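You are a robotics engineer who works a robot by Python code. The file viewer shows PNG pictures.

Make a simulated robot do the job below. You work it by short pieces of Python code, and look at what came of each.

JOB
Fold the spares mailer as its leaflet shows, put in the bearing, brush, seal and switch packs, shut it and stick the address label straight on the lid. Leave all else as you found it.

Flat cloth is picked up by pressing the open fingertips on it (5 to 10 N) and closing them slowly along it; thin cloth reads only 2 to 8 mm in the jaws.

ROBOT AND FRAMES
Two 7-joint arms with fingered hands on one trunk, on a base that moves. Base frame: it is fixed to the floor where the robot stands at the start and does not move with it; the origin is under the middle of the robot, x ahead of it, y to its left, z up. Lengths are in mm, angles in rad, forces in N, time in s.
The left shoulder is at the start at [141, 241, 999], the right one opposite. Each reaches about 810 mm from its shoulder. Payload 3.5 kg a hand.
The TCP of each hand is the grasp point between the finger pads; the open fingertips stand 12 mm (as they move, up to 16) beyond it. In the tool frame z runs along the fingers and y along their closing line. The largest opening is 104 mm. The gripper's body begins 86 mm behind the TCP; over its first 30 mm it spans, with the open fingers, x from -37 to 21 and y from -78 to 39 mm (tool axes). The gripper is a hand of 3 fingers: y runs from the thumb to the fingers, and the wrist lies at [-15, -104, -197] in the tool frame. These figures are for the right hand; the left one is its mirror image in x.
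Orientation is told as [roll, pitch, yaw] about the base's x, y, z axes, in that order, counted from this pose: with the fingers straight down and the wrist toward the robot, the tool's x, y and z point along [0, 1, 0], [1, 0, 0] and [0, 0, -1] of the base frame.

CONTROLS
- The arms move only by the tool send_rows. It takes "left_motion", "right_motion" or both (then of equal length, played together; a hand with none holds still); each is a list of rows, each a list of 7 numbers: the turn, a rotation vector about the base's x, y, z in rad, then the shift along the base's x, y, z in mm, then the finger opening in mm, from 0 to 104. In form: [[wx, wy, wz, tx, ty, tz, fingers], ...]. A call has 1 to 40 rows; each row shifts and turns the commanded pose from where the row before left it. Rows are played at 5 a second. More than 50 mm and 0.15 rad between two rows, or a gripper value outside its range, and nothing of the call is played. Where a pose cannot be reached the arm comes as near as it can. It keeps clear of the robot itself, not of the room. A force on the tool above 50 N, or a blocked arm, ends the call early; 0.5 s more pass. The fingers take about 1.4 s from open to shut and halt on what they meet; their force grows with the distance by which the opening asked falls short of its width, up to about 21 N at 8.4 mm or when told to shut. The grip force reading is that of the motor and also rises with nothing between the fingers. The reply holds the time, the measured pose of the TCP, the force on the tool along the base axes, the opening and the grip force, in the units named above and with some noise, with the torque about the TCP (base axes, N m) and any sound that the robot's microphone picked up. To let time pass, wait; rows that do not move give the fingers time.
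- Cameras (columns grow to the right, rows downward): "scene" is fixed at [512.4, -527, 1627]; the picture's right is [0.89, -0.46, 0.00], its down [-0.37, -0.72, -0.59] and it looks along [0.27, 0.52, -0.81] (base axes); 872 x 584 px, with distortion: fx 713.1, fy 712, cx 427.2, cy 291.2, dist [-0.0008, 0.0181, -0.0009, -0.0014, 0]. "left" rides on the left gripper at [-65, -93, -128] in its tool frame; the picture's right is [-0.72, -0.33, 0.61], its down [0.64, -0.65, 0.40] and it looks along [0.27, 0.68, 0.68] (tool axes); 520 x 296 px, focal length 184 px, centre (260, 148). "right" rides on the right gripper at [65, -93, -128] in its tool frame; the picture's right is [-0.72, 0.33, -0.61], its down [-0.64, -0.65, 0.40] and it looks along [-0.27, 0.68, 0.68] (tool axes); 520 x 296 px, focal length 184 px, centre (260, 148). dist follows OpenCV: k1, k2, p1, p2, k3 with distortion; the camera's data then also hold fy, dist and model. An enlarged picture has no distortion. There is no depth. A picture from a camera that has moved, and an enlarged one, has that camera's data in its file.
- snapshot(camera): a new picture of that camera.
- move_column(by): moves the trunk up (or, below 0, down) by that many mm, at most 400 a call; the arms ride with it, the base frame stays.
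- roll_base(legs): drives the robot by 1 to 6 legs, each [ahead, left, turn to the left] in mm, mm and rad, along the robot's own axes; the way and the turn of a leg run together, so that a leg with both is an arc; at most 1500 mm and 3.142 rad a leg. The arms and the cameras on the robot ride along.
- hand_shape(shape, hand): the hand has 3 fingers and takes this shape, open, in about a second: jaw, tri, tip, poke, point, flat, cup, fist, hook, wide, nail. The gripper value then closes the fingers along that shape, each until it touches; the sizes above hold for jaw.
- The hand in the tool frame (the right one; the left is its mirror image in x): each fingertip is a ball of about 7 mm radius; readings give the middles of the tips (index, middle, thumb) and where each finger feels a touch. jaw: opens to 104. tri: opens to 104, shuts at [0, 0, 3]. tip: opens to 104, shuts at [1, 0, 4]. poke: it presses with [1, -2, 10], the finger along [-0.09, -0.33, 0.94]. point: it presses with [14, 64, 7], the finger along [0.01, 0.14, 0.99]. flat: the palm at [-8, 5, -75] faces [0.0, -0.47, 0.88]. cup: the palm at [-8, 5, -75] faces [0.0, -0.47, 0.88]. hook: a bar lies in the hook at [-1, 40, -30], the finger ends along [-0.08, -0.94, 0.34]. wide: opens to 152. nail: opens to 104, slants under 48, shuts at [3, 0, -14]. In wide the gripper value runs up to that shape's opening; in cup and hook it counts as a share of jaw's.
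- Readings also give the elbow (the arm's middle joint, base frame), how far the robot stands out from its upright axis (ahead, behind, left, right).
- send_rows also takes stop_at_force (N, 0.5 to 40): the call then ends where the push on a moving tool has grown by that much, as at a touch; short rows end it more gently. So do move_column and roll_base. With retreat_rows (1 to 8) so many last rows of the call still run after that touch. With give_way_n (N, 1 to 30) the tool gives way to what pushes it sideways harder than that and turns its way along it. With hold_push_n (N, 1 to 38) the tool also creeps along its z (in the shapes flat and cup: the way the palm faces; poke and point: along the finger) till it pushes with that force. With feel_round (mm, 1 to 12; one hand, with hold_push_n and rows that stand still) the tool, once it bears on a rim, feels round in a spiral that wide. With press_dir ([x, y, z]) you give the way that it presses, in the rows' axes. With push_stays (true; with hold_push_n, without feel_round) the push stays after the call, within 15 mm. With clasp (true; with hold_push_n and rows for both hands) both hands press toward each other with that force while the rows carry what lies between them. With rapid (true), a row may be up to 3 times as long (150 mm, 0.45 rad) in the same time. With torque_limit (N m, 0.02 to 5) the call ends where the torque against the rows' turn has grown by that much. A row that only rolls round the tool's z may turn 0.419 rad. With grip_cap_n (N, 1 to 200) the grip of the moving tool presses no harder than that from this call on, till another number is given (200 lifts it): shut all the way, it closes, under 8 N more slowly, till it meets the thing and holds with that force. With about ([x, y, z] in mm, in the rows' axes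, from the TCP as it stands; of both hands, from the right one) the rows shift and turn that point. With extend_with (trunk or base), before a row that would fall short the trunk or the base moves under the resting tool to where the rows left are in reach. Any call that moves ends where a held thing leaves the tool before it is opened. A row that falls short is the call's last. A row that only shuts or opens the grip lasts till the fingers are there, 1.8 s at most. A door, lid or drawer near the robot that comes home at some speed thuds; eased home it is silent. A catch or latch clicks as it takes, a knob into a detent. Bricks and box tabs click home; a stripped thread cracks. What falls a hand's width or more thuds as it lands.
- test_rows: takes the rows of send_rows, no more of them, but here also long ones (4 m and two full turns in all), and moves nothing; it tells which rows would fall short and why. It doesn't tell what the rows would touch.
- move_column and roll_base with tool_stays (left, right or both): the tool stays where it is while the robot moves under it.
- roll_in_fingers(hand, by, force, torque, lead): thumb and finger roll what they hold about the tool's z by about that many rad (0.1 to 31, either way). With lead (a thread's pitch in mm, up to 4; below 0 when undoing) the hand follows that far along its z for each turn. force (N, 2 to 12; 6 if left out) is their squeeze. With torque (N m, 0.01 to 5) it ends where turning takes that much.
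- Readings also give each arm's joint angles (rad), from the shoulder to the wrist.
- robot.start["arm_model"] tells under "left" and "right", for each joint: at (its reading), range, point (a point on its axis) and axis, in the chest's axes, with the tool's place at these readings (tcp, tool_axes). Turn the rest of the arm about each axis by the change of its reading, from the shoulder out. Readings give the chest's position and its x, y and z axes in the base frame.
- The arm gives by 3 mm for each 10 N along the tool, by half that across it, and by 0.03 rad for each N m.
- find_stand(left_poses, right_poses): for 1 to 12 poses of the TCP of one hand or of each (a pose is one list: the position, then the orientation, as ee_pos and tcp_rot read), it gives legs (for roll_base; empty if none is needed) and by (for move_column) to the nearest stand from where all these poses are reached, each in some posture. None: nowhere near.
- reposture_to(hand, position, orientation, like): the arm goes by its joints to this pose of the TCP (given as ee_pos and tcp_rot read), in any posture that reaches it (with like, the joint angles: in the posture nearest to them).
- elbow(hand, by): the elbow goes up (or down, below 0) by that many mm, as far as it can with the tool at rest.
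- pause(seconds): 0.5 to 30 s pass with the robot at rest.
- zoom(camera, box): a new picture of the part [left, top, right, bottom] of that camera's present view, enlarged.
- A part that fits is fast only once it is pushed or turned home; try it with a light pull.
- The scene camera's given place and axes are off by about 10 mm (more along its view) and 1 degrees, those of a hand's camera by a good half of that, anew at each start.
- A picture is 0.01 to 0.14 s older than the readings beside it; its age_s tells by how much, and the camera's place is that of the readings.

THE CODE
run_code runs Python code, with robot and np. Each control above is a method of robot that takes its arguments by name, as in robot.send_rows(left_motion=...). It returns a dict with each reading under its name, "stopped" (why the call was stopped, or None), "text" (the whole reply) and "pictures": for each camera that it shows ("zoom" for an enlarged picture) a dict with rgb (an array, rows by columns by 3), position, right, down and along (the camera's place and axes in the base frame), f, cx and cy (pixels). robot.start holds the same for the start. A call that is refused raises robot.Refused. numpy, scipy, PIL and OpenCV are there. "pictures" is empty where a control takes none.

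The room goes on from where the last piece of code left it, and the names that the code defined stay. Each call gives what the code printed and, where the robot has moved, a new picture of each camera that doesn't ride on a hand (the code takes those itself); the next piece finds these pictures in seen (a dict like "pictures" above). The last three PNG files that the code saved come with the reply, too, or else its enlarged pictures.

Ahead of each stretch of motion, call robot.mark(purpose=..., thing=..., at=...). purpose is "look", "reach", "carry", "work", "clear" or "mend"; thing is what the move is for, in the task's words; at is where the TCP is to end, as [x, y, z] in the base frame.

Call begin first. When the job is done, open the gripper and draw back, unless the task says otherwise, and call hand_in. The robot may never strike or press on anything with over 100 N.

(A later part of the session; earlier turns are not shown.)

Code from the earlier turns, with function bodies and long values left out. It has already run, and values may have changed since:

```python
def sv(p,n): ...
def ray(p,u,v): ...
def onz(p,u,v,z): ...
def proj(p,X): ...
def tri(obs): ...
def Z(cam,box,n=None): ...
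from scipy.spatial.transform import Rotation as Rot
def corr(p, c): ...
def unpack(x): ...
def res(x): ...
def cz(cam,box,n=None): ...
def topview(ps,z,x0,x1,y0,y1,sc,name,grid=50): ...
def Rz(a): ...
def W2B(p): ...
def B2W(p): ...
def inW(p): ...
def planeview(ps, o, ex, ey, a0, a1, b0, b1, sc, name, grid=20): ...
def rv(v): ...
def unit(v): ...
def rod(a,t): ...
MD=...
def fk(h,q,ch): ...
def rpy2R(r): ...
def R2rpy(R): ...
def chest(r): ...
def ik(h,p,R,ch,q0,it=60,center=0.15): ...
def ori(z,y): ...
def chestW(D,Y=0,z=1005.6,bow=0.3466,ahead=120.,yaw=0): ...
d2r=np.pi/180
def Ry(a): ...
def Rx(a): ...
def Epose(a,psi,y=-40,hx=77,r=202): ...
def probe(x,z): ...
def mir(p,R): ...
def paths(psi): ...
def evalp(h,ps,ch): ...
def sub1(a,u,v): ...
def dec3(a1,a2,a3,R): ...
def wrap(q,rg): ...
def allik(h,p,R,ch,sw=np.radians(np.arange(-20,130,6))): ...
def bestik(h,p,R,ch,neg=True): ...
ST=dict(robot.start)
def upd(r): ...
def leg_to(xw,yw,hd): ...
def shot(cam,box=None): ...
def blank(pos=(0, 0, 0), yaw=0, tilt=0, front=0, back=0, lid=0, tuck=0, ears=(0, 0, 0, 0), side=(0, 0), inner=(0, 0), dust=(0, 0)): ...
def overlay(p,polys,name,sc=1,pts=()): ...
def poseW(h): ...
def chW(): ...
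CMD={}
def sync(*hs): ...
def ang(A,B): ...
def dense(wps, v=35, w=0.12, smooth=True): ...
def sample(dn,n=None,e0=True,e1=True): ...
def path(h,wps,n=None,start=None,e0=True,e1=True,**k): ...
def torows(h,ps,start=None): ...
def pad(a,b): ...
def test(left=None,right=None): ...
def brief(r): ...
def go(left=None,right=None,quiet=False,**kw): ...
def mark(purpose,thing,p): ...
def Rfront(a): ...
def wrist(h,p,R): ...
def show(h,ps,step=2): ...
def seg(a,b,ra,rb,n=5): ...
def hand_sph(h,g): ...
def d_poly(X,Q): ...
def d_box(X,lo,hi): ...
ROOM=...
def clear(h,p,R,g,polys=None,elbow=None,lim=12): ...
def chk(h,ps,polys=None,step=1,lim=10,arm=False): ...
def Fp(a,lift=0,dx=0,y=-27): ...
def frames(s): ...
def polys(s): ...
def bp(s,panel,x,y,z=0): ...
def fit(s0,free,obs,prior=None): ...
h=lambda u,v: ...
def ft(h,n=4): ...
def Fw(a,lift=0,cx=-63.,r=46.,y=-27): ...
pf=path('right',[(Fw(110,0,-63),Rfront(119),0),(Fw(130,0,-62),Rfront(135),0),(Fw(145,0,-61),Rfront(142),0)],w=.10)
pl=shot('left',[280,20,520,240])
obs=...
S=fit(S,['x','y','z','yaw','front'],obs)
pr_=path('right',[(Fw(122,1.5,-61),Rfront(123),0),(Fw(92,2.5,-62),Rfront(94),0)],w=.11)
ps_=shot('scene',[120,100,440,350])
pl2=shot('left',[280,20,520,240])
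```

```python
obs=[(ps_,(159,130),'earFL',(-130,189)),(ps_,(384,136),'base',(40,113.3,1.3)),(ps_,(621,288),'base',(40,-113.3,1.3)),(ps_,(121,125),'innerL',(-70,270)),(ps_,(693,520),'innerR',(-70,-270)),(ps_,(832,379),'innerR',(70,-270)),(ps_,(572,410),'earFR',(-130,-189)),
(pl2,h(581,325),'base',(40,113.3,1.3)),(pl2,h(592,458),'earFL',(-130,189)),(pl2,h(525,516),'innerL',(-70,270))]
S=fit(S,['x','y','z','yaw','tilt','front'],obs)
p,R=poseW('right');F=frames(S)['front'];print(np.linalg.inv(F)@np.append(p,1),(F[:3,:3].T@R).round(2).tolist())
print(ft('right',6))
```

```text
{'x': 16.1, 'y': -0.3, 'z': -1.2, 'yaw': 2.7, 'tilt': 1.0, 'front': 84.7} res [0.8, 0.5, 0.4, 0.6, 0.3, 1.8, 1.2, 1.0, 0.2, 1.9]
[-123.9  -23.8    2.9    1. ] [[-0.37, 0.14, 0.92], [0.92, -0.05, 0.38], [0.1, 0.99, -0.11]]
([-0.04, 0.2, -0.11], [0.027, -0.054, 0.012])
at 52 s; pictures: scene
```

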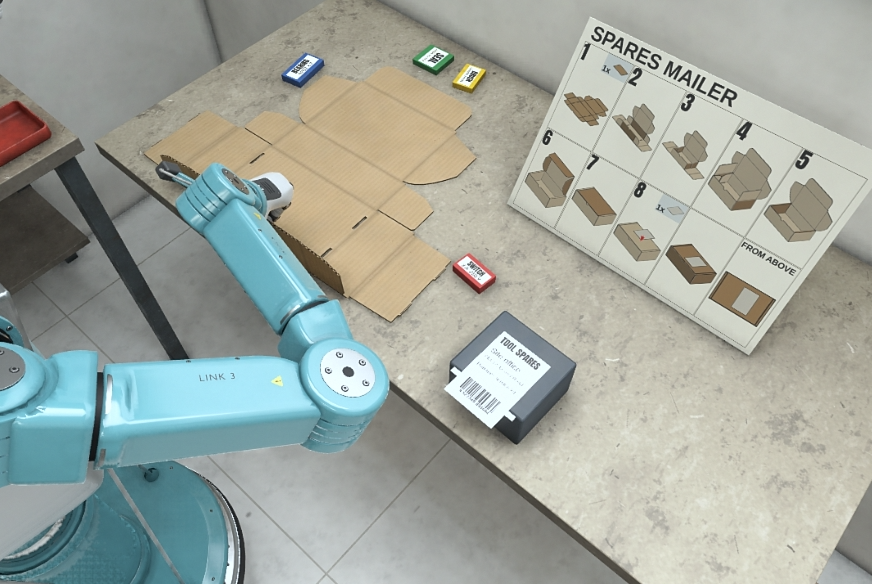

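```python
RELR=frames(S)['front'][:3,:3].T@poseW('right')[1]
def rightpose(s,dlead=0):
    F=frames(s)['front'];return (F@np.array([-123.9,-24.5,1.5,1]))[:3],F[:3,:3]@Ry(dlead*d2r)@RELR
def leftdust(s,xy=(208,146),psi=30,back=0,dlead=0):
    F=frames(s)['dustL'];R=F[:3,:3]@Ry(-dlead*d2r)@ori([np.sin(psi*d2r),-np.cos(psi*d2r),0],[0,0,-1])
    return (F@np.array([*xy,0,1]))[:3]-back*R[:,2],R
def sloped(xf,al,fr=65):
    s=dict(x=0,y=0,z=0,yaw=0,tilt=al,front=fr,back=5,lid=5,tuck=2)
    s['z']=-2.6-bp(s,'tuck',363,0)[2];s['x']=xf-bp(s,'base',-77,0)[0];return s
SL=sloped(-122,31)
print(rightpose(SL,-6)[0],leftdust(SL)[0],bp(SL,'base',77,0),bp(SL,'tuck',363,0))
pR=path('right',[(*rightpose(sloped(-80,18,74),-3),0),(*rightpose(SL,-6),0)],v=25)
pL=path('left',[(np.array([20,270,250.]),ori([.35,-.5,-.8],[.5,-.6,-.3]),70),(*leftdust(SL,back=75),46)])
n=max(len(pR),len(pL))
pR=path('right',[(*rightpose(sloped(-80,18,74),-3),0),(*rightpose(SL,-6),0)],v=25,n=n)
print(n,test(left=pL,right=pR));show('left',pL,3);chk('left',pL,polys(SL),lim=25,arm=True)
pL2=path('left',[(*leftdust(SL),36)],start=pL[-1]);chk('left',pL2,polys(SL),lim=15,arm=True);show('left',pL2)
```

```text
[-115.6  -24.5  229.2] [129.8 146.   50.8] [ 10.    0.  103.4] [275.3   0.   -2.6]
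37 left hand would fall short: row 26, 29, 30, 31, 32, 33, 34, 35, 36, 37 (row 26: joint 6 at its end (1 is at the shoulder); short by 9.0 mm and 0.14 rad; another posture of the arm reaches the last pose; with extend_with the robot looks for a place from which the rows are in reach)
left fingertips at the last pose, as now bent (base frame): [[638.0, 462.0, 797.0], [629.0, 448.0, 801.0], [673.0, 474.0, 908.0]]
right fingertips at the last pose, as now bent (base frame): [[543.0, 177.0, 1014.0], [548.0, 165.0, 1009.0], [534.0, 168.0, 1015.0]]
[-112.  228.  331.] wr [-223.  252.  524.] 312 m 0.3 [-313.  489.  406.] [2.2, 1.1, -1.3, 2.2, 1.5, -1.7, 1.1]
[-55. 248. 302.] wr [-189.  338.  457.] 319 m 0.33 [-297.  477.  239.] [1.2, 0.9, -0.2, 2.2, 1.3, -1.6, 0.6]
[ -4. 265. 272.] wr [-135.  407.  384.] 373 m 0.56 [-306.  443.  165.] [0.9, 0.7, 0.1, 2.0, 1.4, -1.4, -0.0]
[ 23. 270. 245.] wr [-90. 440. 336.] 424 m 0.8 [-319.  460.  176.] [0.8, 0.8, -0.1, 1.7, 1.7, -1.1, -0.5]
[ 39. 270. 220.] wr [-53. 456. 303.] 465 m 1.02 [-325.  500.  257.] [1.2, 1.1, -0.8, 1.5, -0.7, 0.9, 1.9]
[ 52. 269. 195.] wr [-15. 467. 274.] 505 m 0.87 [-294.  481.  256.] [1.3, 1.0, -1.0, 1.2, -0.6, 1.1, 1.5]
[ 64. 267. 171.] wr [ 21. 471. 251.] 542 m 0.51 [-254.  430.  218.] [1.2, 0.7, -0.6, 1.0, 2.2, -1.5, -1.9]
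[ 74. 263. 148.] wr [ 52. 468. 235.] 571 m 0.22 [-216.  389.  232.] [1.3, 0.6, -0.5, 0.6, 2.0, -1.8, -2.3]
[ 83. 257. 127.] wr [ 73. 456. 228.] 587 m -0.04 None None
[ 88. 248. 107.] wr [ 80. 438. 225.] 587 m -0.04 None None
[ 92. 237.  90.] wr [ 72. 416. 223.] 572 m 0.2 [-202.  360.  229.] [1.3, 0.5, -0.5, 0.6, -1.6, 1.8, -0.3]
[ 94. 224.  76.] wr [ 51. 393. 216.] 548 m 0.45 [-229.  395.  212.] [1.3, 0.6, -0.8, 0.9, -1.4, 1.5, -0.6]
[ 95. 211.  64.] wr [ 28. 374. 202.] 524 m 0.69 [-249.  414.  202.] [1.2, 0.7, -0.8, 1.1, -1.4, 1.3, -0.7]
26 [ 87. 251. 113.] 54 [(24, 'index', 'innerL')]
27 [ 88. 248. 107.] 53 [(21, 'index', 'innerL'), (23, 'middle', 'innerL')]
28 [ 90. 245. 101.] 52 [(17, 'middle', 'innerL'), (21, 'index', 'innerL')]
29 [ 91. 241.  96.] 51 [(15, 'middle', 'innerL'), (23, 'palm', 'innerL'), (24, 'index', 'innerL'), (25, 'mtip', 'earBL')]
30 [ 92. 237.  90.] 50 [(13, 'middle', 'innerL'), (18, 'palm', 'innerL'), (22, 'mtip', 'earBL')]
31 [ 93. 233.  85.] 50 [(14, 'middle', 'innerL'), (16, 'palm', 'innerL'), (21, 'mtip', 'earBL')]
32 [ 94. 229.  80.] 49 [(17, 'middle', 'innerL'), (17, 'palm', 'innerL'), (22, 'mtip', 'earBL')]
33 [ 94. 224.  76.] 48 [(21, 'palm', 'innerL'), (23, 'middle', 'innerL')]
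34 [ 95. 219.  71.] 47 [(23, 'palm', 'innerL')]
35 [ 95. 214.  66.] 46 [(23, 'palm', 'innerL')]
36 [ 95. 211.  64.] 46 [(22, 'palm', 'innerL')]
2 [124. 157.  53.] 38 [(4, 'forearm', 'innerL')]
3 [130. 146.  51.] 36 [(-16, 'forearm', 'innerL')]
[101. 200.  62.] wr [ 34. 363. 199.] 527 m 0.65 [-244.  399.  191.] [1.2, 0.6, -0.7, 1.1, -1.5, 1.3, -0.7]
[124. 157.  53.] wr [ 57. 320. 190.] 543 m 0.49 [-222.  330.  166.] [1.1, 0.3, -0.4, 0.9, 1.3, -1.5, 2.4]
at 52 s; pictures: scene
```

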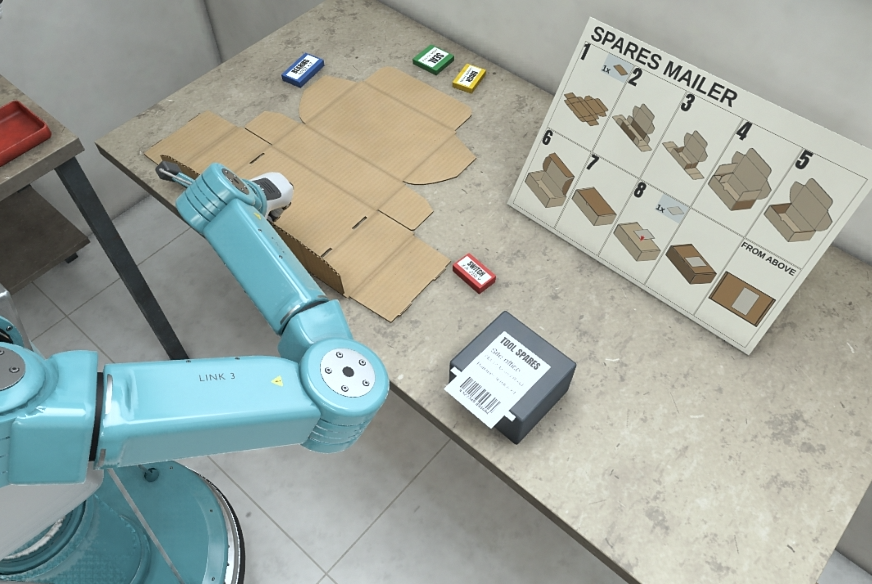

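```python
def slerp(A,B,t): return rv(Rot.from_matrix(B@A.T).as_rotvec()*t)@A
SL=sloped(-122,31);SL['y']=-20
Sm=sloped(-82,18,74);Sm['y']=-10;Sm['yaw']=1
pp,Rp=leftdust(SL,back=62);RL0=CMD['left'][1]
wl=[(np.array([-5,270,265.]),slerp(RL0,Rp,.4),80),(np.array([88,235,135.]),slerp(RL0,Rp,.85),54),(pp,Rp,46)]
pL=path('left',wl)
pR=path('right',[(*rightpose(Sm,-3),0),(*rightpose(SL,-6),0)],v=22)
print(len(pL),len(pR),test(left=pL,right=pR));show('left',pL,3);chk('left',pL,polys(SL),lim=25,arm=True)
pL2=path('left',[(*leftdust(SL),36)],start=pL[-1]);chk('left',pL2,polys(SL),lim=15,arm=True)
def mixs(a,b,t): return {k:a.get(k,0)*(1-t)+b.get(k,0)*t for k in set(a)|set(b)}
SD=dict(x=-58,y=-20,z=-1,yaw=0,tilt=0,front=88,back=45,lid=12,tuck=0)
ss=[mixs(SL,SD,t) for t in(.33,.66,1)]+[dict(SD,back=b) for b in(65,85,100)]
aL=path('left',[(*leftdust(s),0) for s in ss],start=pL2[-1]);aR=path('right',[(*rightpose(s),0) for s in ss[:3]],start=pR[-1])
print(test(left=pL+pL2+aL).split('left fingertips')[0],test(right=pR+aR).split('right fingertips')[0]);show('left',aL,3)
for s in ss: print(round(bp(s,'tuck',363,0)[2]),round(bp(s,'base',77,0)[2]),clear('left',*leftdust(s),0,{k:v for k,v in polys(s).items() if k!='dustL'},lim=20),clear('right',*rightpose(s),0,{k:v for k,v in polys(s).items() if k!='front'},lim=20))
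```

```text
23 11 every row is in reach
left fingertips at the last pose, as now bent (base frame): [[655.0, 435.0, 794.0], [646.0, 422.0, 798.0], [690.0, 447.0, 905.0]]
right fingertips at the last pose, as now bent (base frame): [[550.0, 159.0, 1014.0], [555.0, 146.0, 1009.0], [541.0, 149.0, 1014.0]]
[-114.  229.  333.] wr [-214.  244.  533.] 324 m 0.35 [-321.  483.  434.] [2.4, 1.0, -1.5, 2.2, 1.6, -1.6, 1.2]
[-71. 252. 313.] wr [-145.  282.  521.] 376 m 0.45 [-319.  483.  433.] [2.4, 1.0, -1.7, 1.9, -1.5, 1.6, -1.8]
[-32. 266. 287.] wr [-85. 317. 498.] 423 m 0.52 [-308.  475.  435.] [2.4, 1.0, -1.9, 1.7, 1.8, -1.5, 1.4]
[  3. 270. 258.] wr [-36. 346. 465.] 461 m 0.57 [-285.  466.  416.] [2.3, 0.9, -1.9, 1.5, -1.2, 1.4, -1.6]
[ 36. 265. 225.] wr [  4. 370. 419.] 494 m 0.62 [-262.  455.  393.] [2.1, 0.9, -1.8, 1.3, -1.1, 1.4, -1.5]
[ 65. 253. 185.] wr [ 31. 384. 363.] 516 m 0.69 [-243.  443.  366.] [2.0, 0.8, -1.8, 1.2, -1.0, 1.3, -1.3]
[ 87. 236. 138.] wr [ 42. 385. 299.] 526 m 0.66 [-234.  435.  296.] [1.6, 0.8, -1.4, 1.1, 2.0, -1.3, 2.1]
[100. 190.  74.] wr [ 36. 352. 215.] 524 m 0.69 [-238.  404.  206.] [1.2, 0.6, -0.9, 1.1, -1.4, 1.3, -0.7]
22 [101. 180.  62.] 46 [(23, 'palm', 'innerL'), (24, 'middle', 'table')]
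2 [125. 135.  53.] 38 [(9, 'forearm', 'innerL')]
3 [130. 126.  51.] 36 [(-10, 'forearm', 'innerL')]
every row is in reach
 every row is in reach

[133. 126.  53.] wr [ 58. 289. 187.] 542 m 0.51 [-220.  295.  153.] [1.1, 0.2, -0.2, 1.0, 1.1, -1.5, 2.3]
[144. 126.  68.] wr [ 28. 290. 168.] 518 m 0.75 [-246.  340.  139.] [1.0, 0.4, -0.5, 1.2, 1.3, -1.1, 2.2]
[139. 126.  84.] wr [ -4. 289. 139.] 497 m 0.95 [-268.  384.  145.] [1.0, 0.6, -0.8, 1.3, 1.6, -0.6, 2.0]
[123. 126.  93.] wr [-30. 289.  96.] 493 m 1.0 [-285.  397.  137.] [0.9, 0.6, -0.9, 1.3, -1.0, 0.3, -1.9]
[ 93. 126. 103.] wr [-51. 289.  53.] 496 m 0.84 [-253.  417.  199.] [1.3, 0.7, -1.7, 1.3, -2.0, -0.6, -0.7]
[ 52. 126. 123.] wr [-67. 289.  27.] 498 m 0.86 [-260.  416.  185.] [1.2, 0.7, -1.7, 1.3, 1.1, 0.9, 2.1]
[  7. 126. 127.] wr [-72. 289.  -3.] 513 m 0.8 [-298.  395.  124.] [0.9, 0.6, -1.1, 1.2, 0.5, 1.0, 2.2]
85 69 [(17, 'palm', 'earBL')] []
169 34 [(17, 'palm', 'earBL')] []
228 -2 [(9, 'wrist', 'table'), (17, 'palm', 'earBL'), (18, 'wrist', 'innerL')] []
272 -2 [(-17, 'wrist', 'table'), (-2, 'wrist', 'innerL'), (12, 'flange', 'innerL'), (14, 'flange', 'table'), (17, 'palm', 'earBL')] []
282 -2 [(-47, 'wrist', 'table'), (-17, 'wrist', 'innerL'), (-5, 'flange', 'innerL'), (-3, 'flange', 'table'), (17, 'palm', 'earBL')] []
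267 -2 [(-71, 'wrist', 'table'), (-20, 'flange', 'innerL'), (-18, 'flange', 'table'), (-14, 'wrist', 'innerL'), (13, 'palm', 'innerL'), (15, 'palm', 'table'), (17, 'palm', 'earBL')] []
at 52 s; pictures: scene
```

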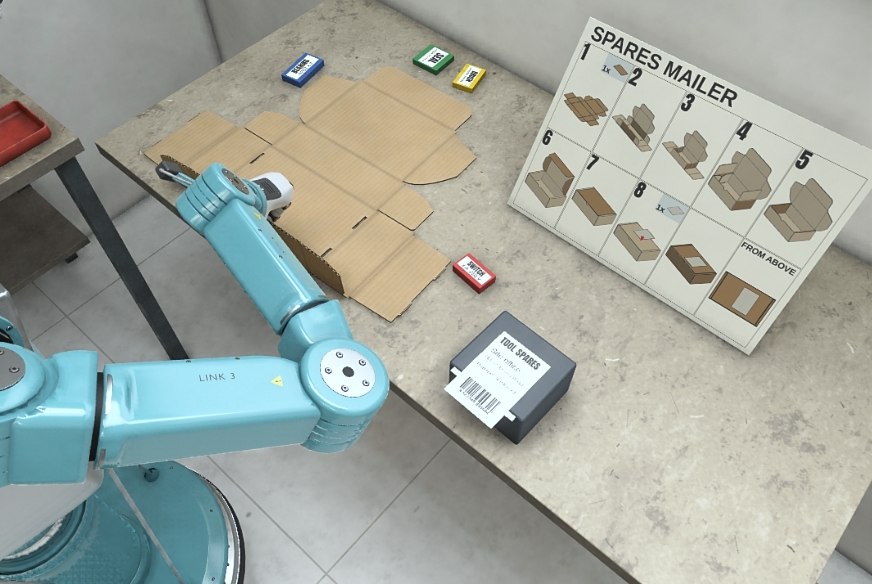

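```python
ch=chW();SH={h_:ch[0]+ch[1]@MD[h_]['S'] for h_ in MD}
def dsh(h_,p,R): return round(np.linalg.norm(wrist(h_,p,R)-SH[h_]))
for al in(31,40,48):
  for xf in(-130,-160,-190):
    for yaw in(0,10):
      s=sloped(xf,al,70);s['yaw']=yaw;s['y']=-10;s['x']+=xf-bp(s,'base',-77,0)[0]
      pr,Rr=rightpose(s,-6)
      print(al,xf,yaw,'R',pr.round(),dsh('right',pr,Rr),round(bestik('right',pr,Rr,ch)[0],2),'L',leftdust(s,(222,148))[0].round(),[dsh('left',*leftdust(s,(222,148),ps)) for ps in(0,10,20)],'far',bp(s,'tuck',363,90).round())
```

```text
31 -130 0 R [-120.  -34.  228.] 319 0.33 L [135. 138.  46.] [653, 619, 585] far [267.  80.  -3.]
31 -130 10 R [-115.  -42.  228.] 330 0.37 L [105. 172.  46.] [599, 565, 532] far [246. 138.  -3.]
31 -160 0 R [-150.  -34.  228.] 293 0.22 L [105. 138.  46.] [625, 590, 556] far [237.  80.  -3.]
31 -160 10 R [-145.  -42.  228.] 303 0.27 L [ 75. 172.  46.] [571, 537, 504] far [216. 138.  -3.]
31 -190 0 R [-180.  -34.  228.] 268 0.13 L [ 75. 138.  46.] [596, 562, 528] far [207.  80.  -3.]
31 -190 10 R [-175.  -42.  228.] 277 0.16 L [ 45. 172.  46.] [544, 509, 476] far [186. 138.  -3.]
40 -130 0 R [-113.  -34.  286.] 376 0.58 L [110. 138.  66.] [641, 607, 575] far [233.  80.  -3.]
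40 -130 10 R [-109.  -38.  286.] 390 0.64 L [ 81. 170.  66.] [587, 553, 521] far [212. 135.  -3.]
40 -160 0 R [-143.  -34.  286.] 352 0.47 L [ 80. 138.  66.] [612, 579, 546] far [203.  80.  -3.]
40 -160 10 R [-139.  -38.  286.] 365 0.52 L [ 51. 170.  66.] [559, 525, 493] far [182. 135.  -3.]
40 -190 0 R [-173.  -34.  286.] 328 0.37 L [ 50. 138.  66.] [583, 550, 517] far [173.  80.  -3.]
40 -190 10 R [-169.  -38.  286.] 340 0.42 L [ 21. 170.  66.] [531, 497, 465] far [152. 135.  -3.]
48 -130 0 R [-107.  -34.  331.] 428 0.58 L [ 83. 138.  82.] [625, 594, 563] far [196.  80.  -3.]
48 -130 10 R [-103.  -35.  331.] 443 0.59 L [ 54. 168.  82.] [571, 540, 510] far [175. 131.  -3.]
48 -160 0 R [-137.  -34.  331.] 404 0.55 L [ 53. 138.  82.] [596, 565, 534] far [166.  80.  -3.]
48 -160 10 R [-133.  -35.  331.] 419 0.56 L [ 24. 168.  82.] [543, 512, 481] far [145. 131.  -3.]
48 -190 0 R [-167.  -34.  331.] 380 0.58 L [ 23. 138.  82.] [568, 536, 505] far [136.  80.  -3.]
48 -190 10 R [-163.  -35.  331.] 395 0.58 L [ -6. 168.  82.] [516, 484, 453] far [115. 131.  -3.]
at 52 s; pictures: none, as the robot has not moved
```

```python
def slopedY(xf,al,fr,yaw,y):
    s=sloped(xf,al,fr);s['yaw']=yaw;s['y']=y;s['x']+=xf-bp(s,'base',-77,0)[0];return s
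def poly_room(s,names=('bearing','switch','printer','seal','brush'),lim=20):
    out=[]
    for k,Q in polys(s).items():
        X=np.concatenate([np.linspace(a,b,12) for a,b in zip(Q,np.roll(Q,-1,0))])
        for n in names:
            d=d_box(X,*ROOM[n]).min()
            if d<lim: out.append((round(d),k,n))
    return out
SL=slopedY(-168,36,67,8,-12);Sm=slopedY(-100,20,75,2.5,-8);Sm0=slopedY(-72,10,80,2,-4);Sm0.update(z=-1.5,back=5,lid=4,tuck=1)
for s in(S,Sm0,mixs(Sm0,Sm,.5),Sm,mixs(Sm,SL,.5),SL): print(poly_room(s))
DX=(224,148);PS=5
pp,Rp=leftdust(SL,DX,PS,back=62);RL0=CMD['left'][1]
pL=path('left',[(np.array([-40,285,275.]),slerp(RL0,Rp,.35),80),(np.array([30,270,145.]),slerp(RL0,Rp,.82),56),(pp,Rp,48)])
pR=path('right',[(*rightpose(Sm0,-1),0),(*rightpose(Sm,-3),0),(*rightpose(SL,-6),0)],v=22)
print(len(pL),len(pR),pp,test(left=pL,right=pR));show('left',pL,3);chk('left',pL,polys(SL),lim=25,arm=True)
pL2=path('left',[(*leftdust(SL,DX,PS),36)],start=pL[-1]);chk('left',pL2,polys(SL),lim=15,arm=True)
SD=dict(x=-58,y=-15,z=-1,yaw=0,tilt=0,front=88,back=50,lid=12,tuck=0)
ss=[mixs(SL,SD,t) for t in(.33,.66,1)]+[dict(SD,back=b) for b in(65,85,100)]
aL=path('left',[(*leftdust(s,DX,PS),0) for s in ss],start=pL2[-1]);aR=path('right',[(*rightpose(s),0) for s in ss[:3]],start=pR[-1])
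print(test(left=pL+pL2+aL).split('left fingertips')[0],test(right=pR+aR).split('right fingertips')[0]);show('left',aL,3)
for s in ss: print(round(bp(s,'tuck',363,0)[2]),round(bp(s,'base',77,0)[2]),clear('left',*leftdust(s,DX,PS),0,{k:v for k,v in polys(s).items() if k!='dustL'},lim=20),clear('right',*rightpose(s),0,{k:v for k,v in polys(s).items() if k!='front'},lim=20))
```

```text
[(9, 'dustL', 'bearing'), (8, 'innerR', 'switch')]
[(18, 'dustL', 'bearing'), (4, 'innerR', 'switch')]
[(17, 'dustL', 'bearing'), (15, 'innerR', 'switch')]
[(18, 'dustL', 'bearing')]
[]
[]
23 13 [ 49.3 223.7  58.6] every row is in reach
left fingertips at the last pose, as now bent (base frame): [[589.0, 451.0, 792.0], [576.0, 441.0, 799.0], [628.0, 474.0, 900.0]]
right fingertips at the last pose, as now bent (base frame): [[513.0, 148.0, 1047.0], [519.0, 136.0, 1041.0], [505.0, 137.0, 1048.0]]
[-115.  230.  333.] wr [-214.  245.  534.] 325 m 0.35 [-321.  484.  433.] [2.4, 1.0, -1.5, 2.2, 1.6, -1.6, 1.2]
[-81. 263. 312.] wr [-143.  291.  525.] 381 m 0.41 [-322.  485.  432.] [2.4, 1.0, -1.7, 1.9, -1.4, 1.6, -1.9]
[-51. 283. 286.] wr [-81. 334. 502.] 432 m 0.46 [-311.  477.  433.] [2.4, 1.0, -1.9, 1.7, -1.3, 1.5, -1.9]
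[-26. 285. 257.] wr [-29. 365. 466.] 473 m 0.51 [-289.  463.  431.] [2.4, 0.9, -2.0, 1.4, -1.1, 1.5, -1.9]
[ -4. 282. 224.] wr [ 10. 397. 415.] 507 m 0.48 [-264.  453.  403.] [2.2, 0.9, -2.0, 1.2, -0.9, 1.5, -1.8]
[ 15. 276. 184.] wr [ 34. 424. 351.] 531 m 0.48 [-244.  444.  370.] [2.0, 0.8, -2.0, 1.0, -0.8, 1.5, -1.6]
[ 33. 268. 137.] wr [ 44. 440. 280.] 547 m 0.45 [-233.  436.  322.] [1.8, 0.8, -1.8, 0.9, -0.7, 1.5, -1.5]
[ 47. 231.  71.] wr [ 41. 424. 184.] 555 m 0.38 [-237.  407.  213.] [1.3, 0.7, -0.9, 0.8, 2.0, -1.6, 2.0]
22 [ 49. 224.  59.] 48 [(18, 'middle', 'table'), (21, 'index', 'table'), (23, 'itip', 'table')]
every row is in reach
 every row is in reach

[ 70. 163.  59.] wr [ 54. 357. 168.] 553 m 0.39 [-226.  358.  179.] [1.1, 0.5, -0.6, 0.8, 1.7, -1.6, 2.1]
[103. 157.  77.] wr [ 57. 349. 183.] 550 m 0.43 [-222.  332.  166.] [1.1, 0.3, -0.3, 0.9, 1.3, -1.6, 1.8]
[116. 150.  96.] wr [ 42. 340. 187.] 533 m 0.59 [-236.  335.  150.] [1.0, 0.3, -0.3, 1.0, 1.3, -1.4, 1.6]
[120. 142. 111.] wr [ 24. 333. 176.] 518 m 0.74 [-252.  337.  131.] [0.9, 0.4, -0.2, 1.1, 1.4, -1.2, 1.4]
[107. 134. 116.] wr [  1. 328. 148.] 504 m 0.88 [-274.  378.  133.] [0.9, 0.5, -0.5, 1.2, 1.8, -0.8, 1.0]
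[ 69. 133. 135.] wr [-40. 328. 130.] 474 m 0.92 [-314.  379.  102.] [0.7, 0.5, -0.4, 1.4, 1.9, -0.7, 0.6]
[ 20. 133. 144.] wr [-81. 328. 102.] 451 m 0.94 [-294.  467.  219.] [1.2, 0.9, -1.5, 1.6, 0.8, 0.6, 2.0]
[-22. 133. 138.] wr [-107.  328.   69.] 448 m 0.92 [-348.  451.  141.] [0.7, 0.8, -0.9, 1.6, 0.2, 0.6, 2.0]
91 84 [] []
183 41 [] []
242 -2 [] []
272 -2 [] []
282 -2 [] []
267 -2 [(17, 'wrist', 'table')] []
at 52 s; pictures: scene
```

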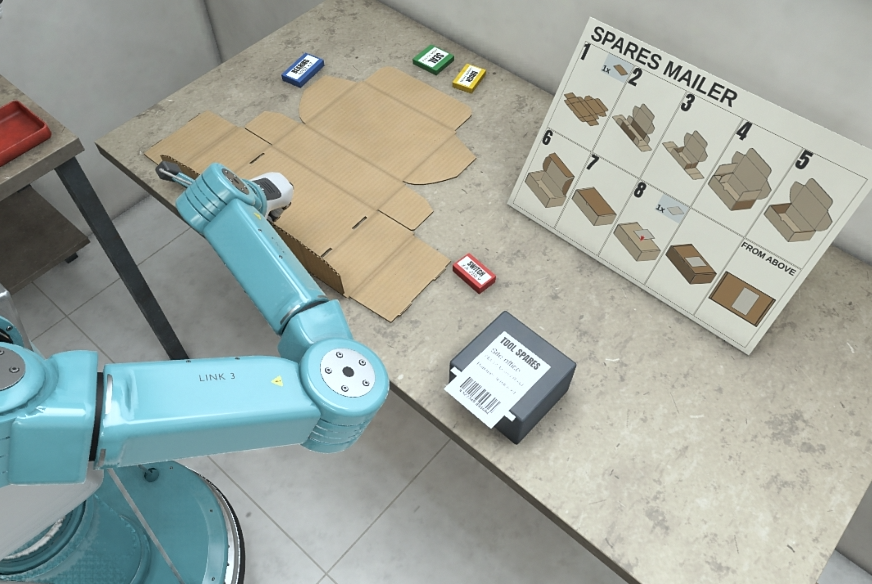

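```python
Sm0=slopedY(-80,10,80,2.5,0);Sm0.update(z=-1.5,back=5,lid=4,tuck=1);Sm=slopedY(-108,20,75,3,-4)
print([poly_room(s) for s in(Sm0,Sm)])
pR=path('right',[(*rightpose(Sm0,-1),0),(*rightpose(Sm,-3),0),(*rightpose(SL,-6),0)],v=20)
mark('work','mailer back wall',pR[-1][0])
r=go(left=pL,right=pR)
ps_=shot('scene',[80,0,440,300]);overlay(ps_,polys(SL),'a.png',1)
pl=shot('left');overlay(pl,polys(SL),'b.png',2)
pr=shot('right');overlay(pr,polys(SL),'c.png',2)
```

```text
[[(12, 'dustL', 'bearing'), (9, 'innerR', 'switch')], [(11, 'dustL', 'bearing')]]
t=57.3 stopped=None
 left: p=[ 51. 224.  59.] err=[1.7 0.3 0.4] aerr=0.5 F=[ 0.   0.6 -0.3] T=[-0.017, -0.015, 0.02] w=48.0 g=0.1 elb=[-232.  414.  224.] q=[1.33, 0.7, -1.2, 0.82, 2.24, -1.49, 1.97]
 right: p=[-151.3  -42.3  262.3] err=[ 1.4 -1.1  0.3] aerr=0.3 F=[-0.7  0.4 -1.2] T=[0.034, -0.024, 0.02] w=0.1 g=21.0 elb=[-188. -378.  321.] q=[1.72, 0.54, -0.97, 2.2, 1.45, -1.75, 1.67]
  right_touch: [[6.7, 2.1, 2.7], [-12.8, -1.2, 2.5], [2.3, -2.0, 3.4]]
  left joints allow a turn about the tool's z of: [2.967, -0.175]
  right joints allow a turn about the tool's z of: [2.269, -4.014]
at 57 s; pictures: scene, a.png, b.png, c.png
```

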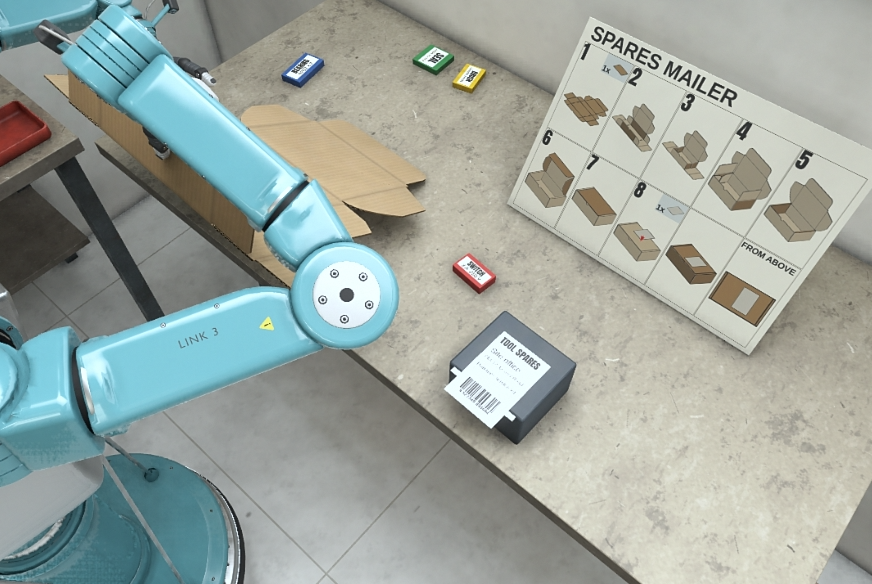

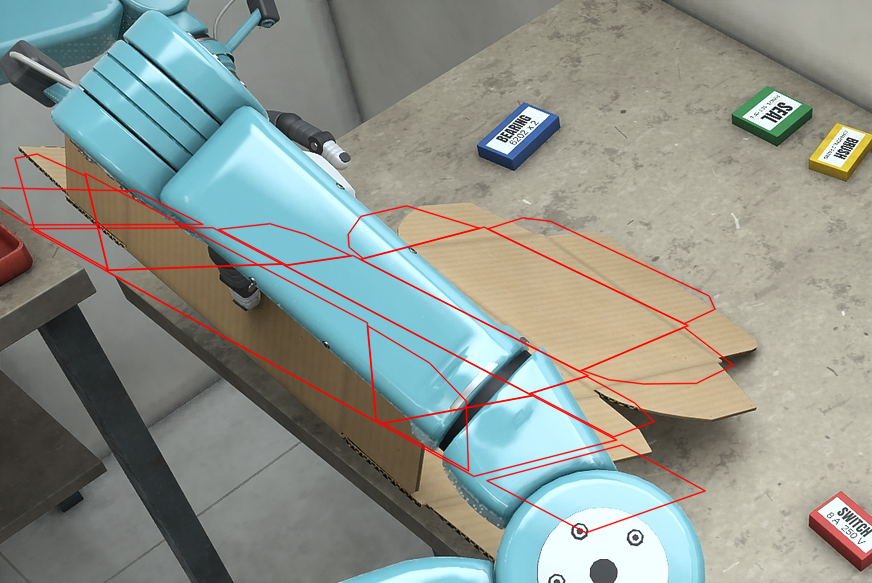

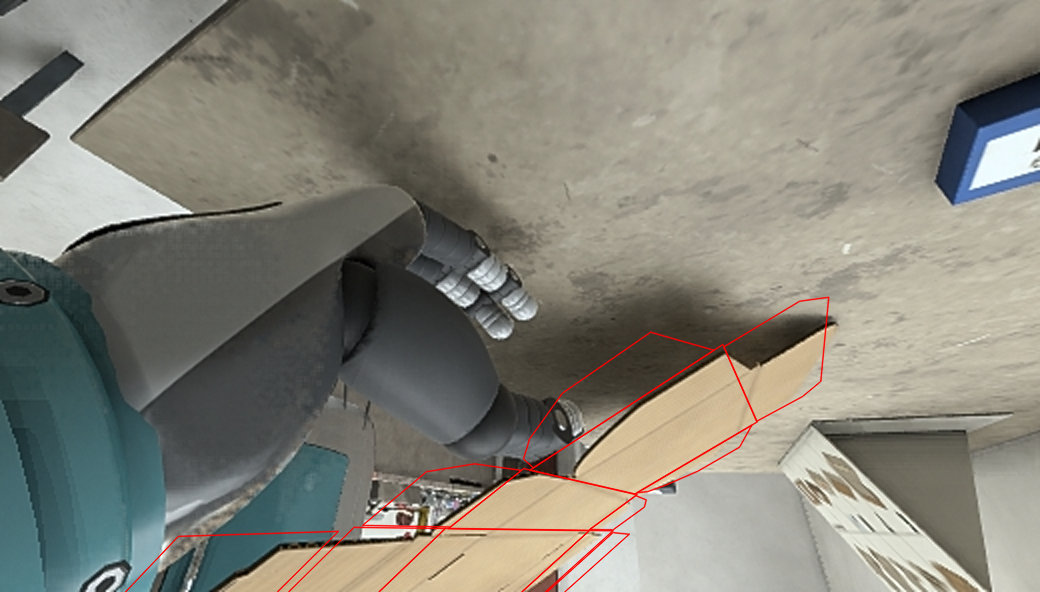

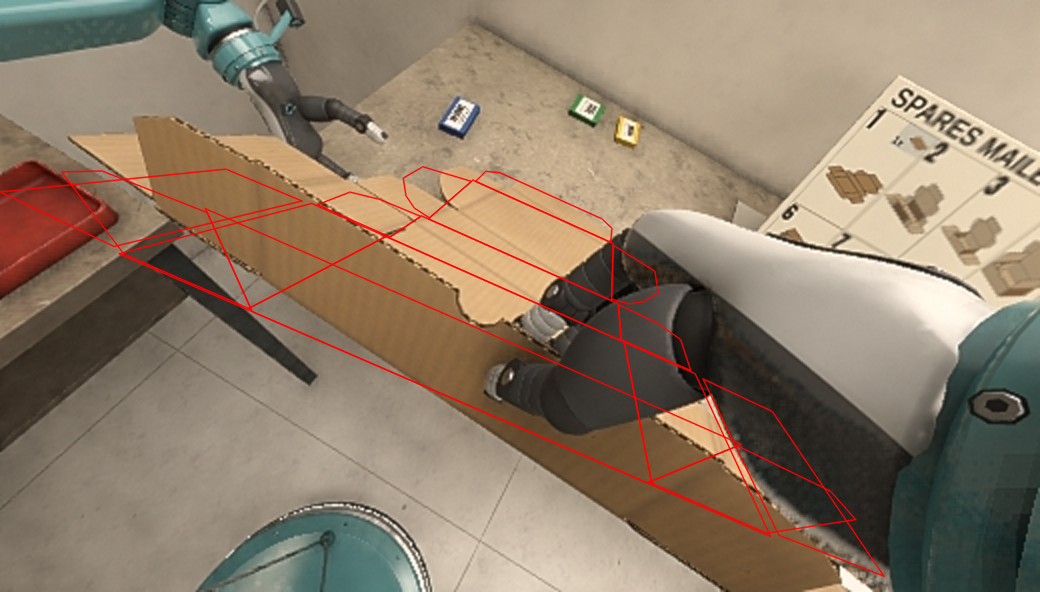

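```python
obs=[(ps_,(755,410),'dustR',(268,-172)),(ps_,(712,420),'dustR',(213,-172)),(ps_,(470,203),'dustL',(268,172)),(ps_,(412,206),'dustL',(213,172)),(ps_,(651,452),'earBR',(130,-189)),(ps_,(65,142),'earFL',(-130,189)),(ps_,(19,147),'innerL',(-70,270)),(ps_,(718,360),'lid',(297,-107)),
(pr,h(69,137),'innerL',(-70,270)),(pr,h(134,118),'earFL',(-130,189)),(pr,h(457,290),'front',(-148,10)),(pr,h(512,323),'front',(-148,-10)),
(pl,h(724,353),'dustL',(268,172)),(pl,h(638,409),'dustL',(213,172)),(pl,h(757,366),'lid',(297,109)),(pl,h(278,546),'innerL',(70,270)),(pl,h(502,482),'earBL',(130,189))]
S=fit(SL,['x','y','z','yaw','tilt','roll','front','back','lid','dL'],obs,prior={'dL':(0,3)})
overlay(ps_,polys(S),'a.png',1);overlay(pl,polys(S),'b.png',2);overlay(pr,polys(S),'c.png',2)
p,R=poseW('right');F=frames(S)['front'];print(np.linalg.inv(F)@np.append(p,1),(F[:3,:3].T@R).round(2).tolist(),RELR.round(2).tolist())
print(bp(S,'tuck',363,87),bp(S,'tuck',363,-87),leftdust(S,DX,5)[0],dsh('left',*leftdust(S,DX,5)),ST['right_fingertips'])
```

```text
{'x': -118.0, 'y': -14.3, 'z': 130.2, 'yaw': -1.4, 'tilt': 35.8, 'roll': -0.3, 'front': 72.2, 'back': 7.5, 'lid': -0.2, 'dL': 1.7} res [2.1, 1.2, 4.4, 3.8, 1.7, 10.0, 1.7, 0.5, 2.0, 0.3, 2.6, 4.0, 1.6, 1.0, 1.3, 0.3, 0.6]
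[-122.7  -29.1    1.1    1. ] [[-0.34, -0.06, 0.94], [0.93, 0.1, 0.35], [-0.12, 0.99, 0.02]] [[-0.37, 0.14, 0.92], [0.92, -0.05, 0.38], [0.1, 0.99, -0.11]]
[213.3  64.8  -5.6] [ 209.7 -109.1   -4.8] [ 92.  128.7  59.3] 609 [[7.0, 5.1, 5.0], [-14.0, 2.6, 3.4], [1.7, -6.6, 3.2]]
at 57 s; pictures: a.png, b.png, c.png
```

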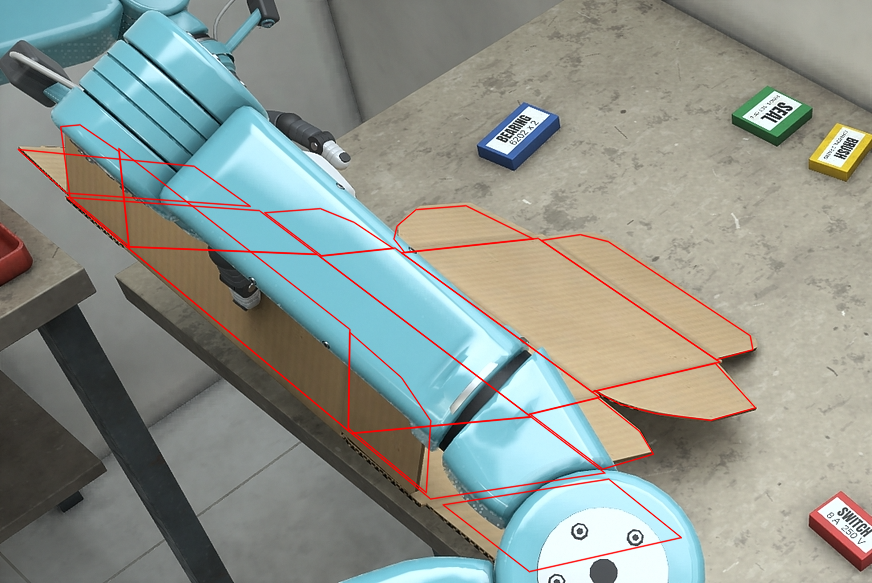

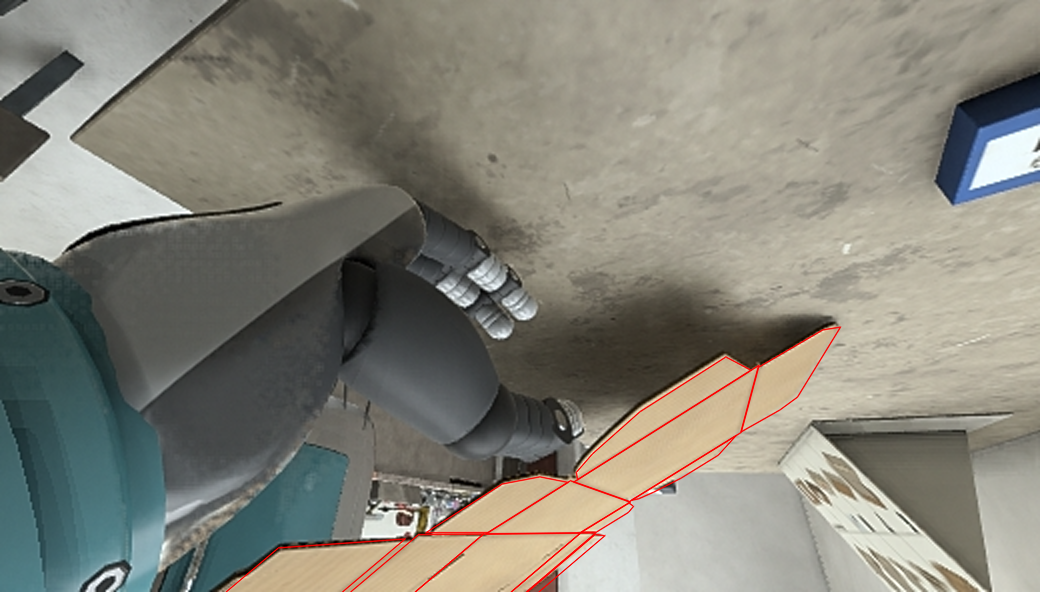

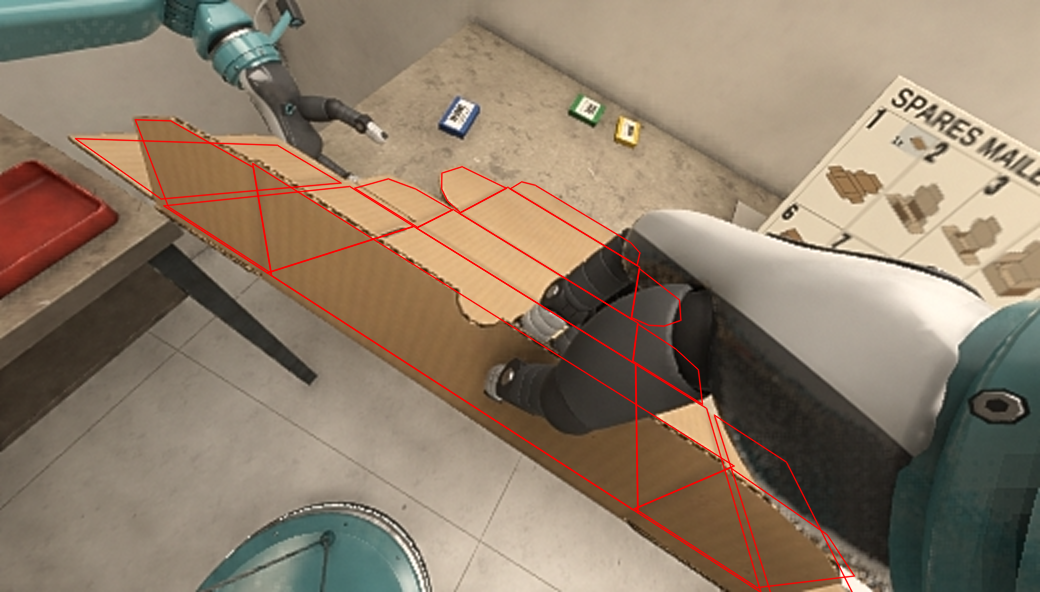

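```python
S1=dict(S);S1['x']-=44;S1['yaw']=0;S1['y']+=1
pr0,Rr0=CMD['right'][:2]
pR=path('right',[(pr0+[-44,0,0],Rz(-7*d2r)@Rr0,0)],v=12,w=.05)
PS=8;pp,Rp=leftdust(S1,DX,PS,back=45)
pL=path('left',[(pp,Rp,46)],n=len(pR)+1,v=12)
print(pp,dsh('left',*leftdust(S1,DX,PS)),test(left=pL,right=pR));chk('left',pL,polys(S1),lim=14)
mark('reach','mailer lid side flap',leftdust(S1,DX,PS)[0])
r=go(left=pL,right=pR)
ps_=shot('scene',[80,40,440,300]);overlay(ps_,polys(S1),'a.png',1)
pl=shot('left',[200,100,480,296]);overlay(pl,polys(S1),'b.png',2)
pr=shot('right',[0,20,300,200]);overlay(pr,polys(S1),'c.png',2)
```

```text
[ 39.3 179.4  63.2] 550 every row is in reach
left fingertips at the last pose, as now bent (base frame): [[604.0, 412.0, 821.0], [591.0, 404.0, 829.0], [628.0, 420.0, 880.0]]
right fingertips at the last pose, as now bent (base frame): [[474.0, 133.0, 1046.0], [477.0, 114.0, 1041.0], [465.0, 125.0, 1049.0]]
t=58.9 stopped=None
 left: p=[ 41.1 180.1  64.3] err=[1.8 0.7 1.1] aerr=0.2 F=[ 0.3  1.  -0.3] T=[0.0, 0.0, -0.02] w=46.9 g=0.1 elb=[-221.  394.  229.] q=[1.38, 0.63, -1.24, 0.86, 2.2, -1.52, 2.05]
 right: p=[-195.3  -42.5  262.8] err=[ 1.4 -1.3  0.8] aerr=0.5 F=[-0.3  0.  -0.1] T=[-0.007, -0.019, 0.01] w=0.1 g=21.5 elb=[-197. -382.  362.] q=[1.88, 0.57, -1.08, 2.37, 1.54, -1.7, 1.99]
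  right_touch: [[5.2, 2.4, 4.3], [-10.3, -0.1, 2.4], [0.4, -1.7, 2.8]]
  left joints allow a turn about the tool's z of: [3.142, -0.175]
  right joints allow a turn about the tool's z of: [1.92, -4.538]
at 59 s; pictures: scene, a.png, b.png, c.png
```

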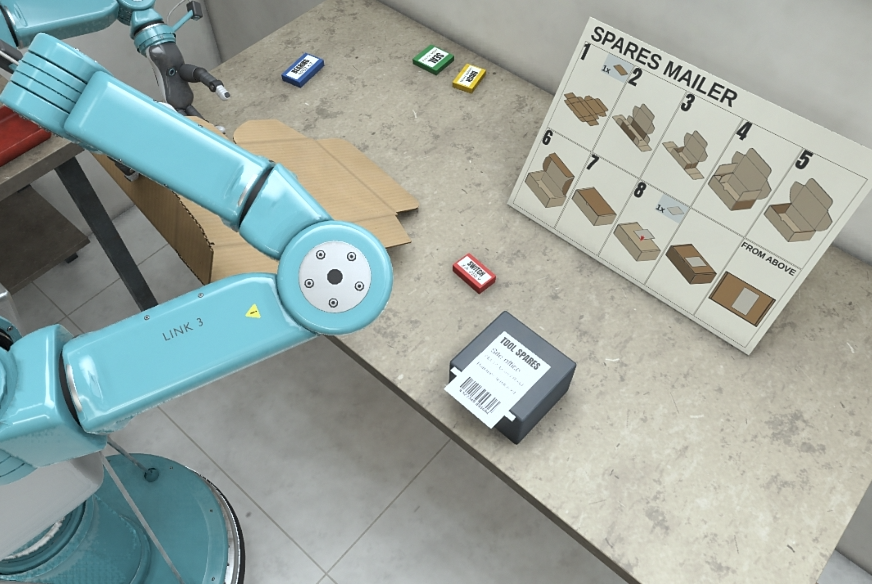

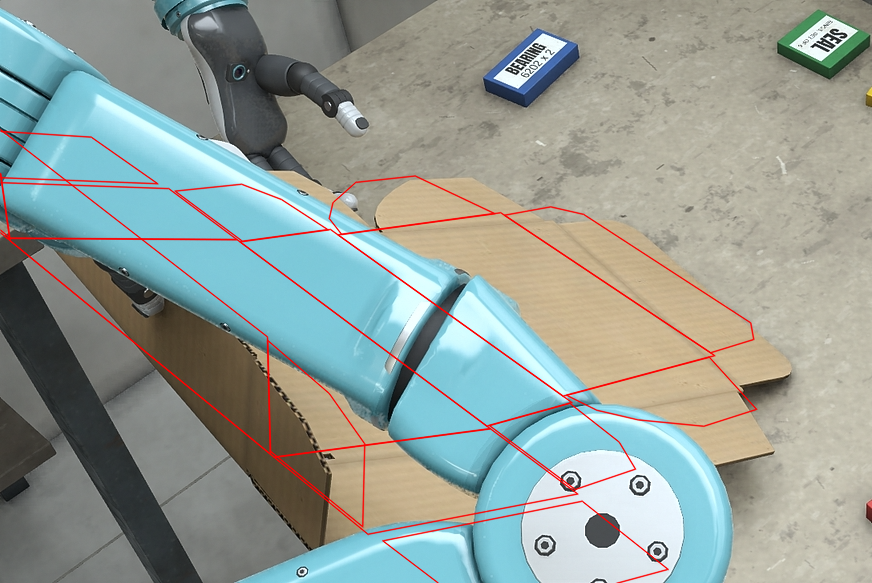

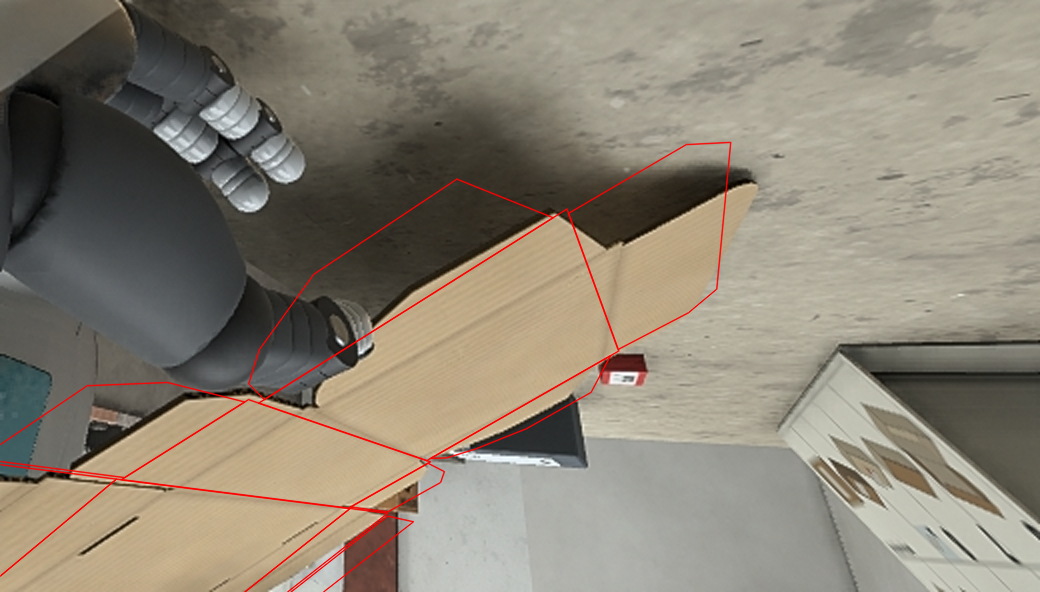

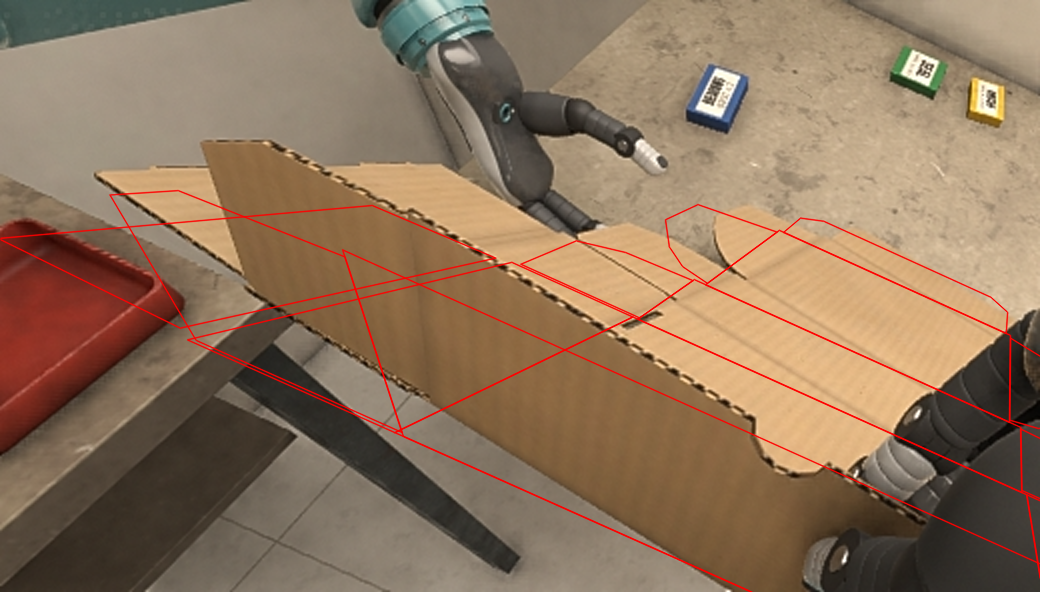

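```python
obs=[(ps_,(774,453),'dustR',(268,-172)),(ps_,(473,178),'dustL',(268,172)),(ps_,(412,178),'dustL',(213,172)),(ps_,(740,390),'lid',(297,-107)),(ps_,(330,474),'earFR',(-130,-189)),
(pr,h(97,176),'innerL',(-70,270)),(pr,h(203,142),'earFL',(-130,189)),(pr,h(752,418),'front',(-148,10)),(pr,h(828,465),'front',(-148,-10)),(pr,h(642,319),'base',(40,113.3,1.3)),(pr,h(443,164),'innerL',(70,270)),
(pl,h(553,211),'dustL',(268,172)),(pl,h(411,290),'dustL',(213,172)),(pl,h(620,243),'lid',(297,107)),(pl,h(109,535),'base',(40,113.3,1.3)),(pl,h(189,396),'earBL',(130,189))]
S=fit(S1,['x','y','z','yaw','tilt','roll','front','back','lid','dL'],obs,prior={'dL':(0,3)})
overlay(pl,polys(S),'b.png',2)
p,R=poseW('right');F=frames(S)['front'];print(np.linalg.inv(F)@np.append(p,1),(F[:3,:3].T@R).round(2).tolist())
print(bp(S,'tuck',363,87),bp(S,'tuck',363,-87),leftdust(S,DX,5)[0],[dsh('left',*leftdust(S,DX,a)) for a in (5,15,25)],ST['right_fingertips'])
```

```text
{'x': -156.6, 'y': -16.4, 'z': 130.6, 'yaw': -6.9, 'tilt': 33.8, 'roll': 0.2, 'front': 75.4, 'back': 3.7, 'lid': 1.9, 'dL': 1.5} res [1.2, 2.3, 4.3, 0.8, 0.4, 2.5, 1.4, 0.8, 2.6, 1.4, 2.4, 2.0, 2.0, 1.2, 2.0, 1.2]
[-127.4  -30.4   -0.9    1. ] [[-0.34, -0.07, 0.94], [0.93, 0.08, 0.35], [-0.1, 0.99, 0.04]]
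[180.7  30.2  -5.5] [ 159.3 -142.5   -6.1] [ 66.  105.6  59.2] [598, 565, 532] [[3.7, 5.1, 4.5], [-11.4, 4.2, 2.8], [0.8, -6.0, 2.2]]
at 59 s; pictures: b.png
```

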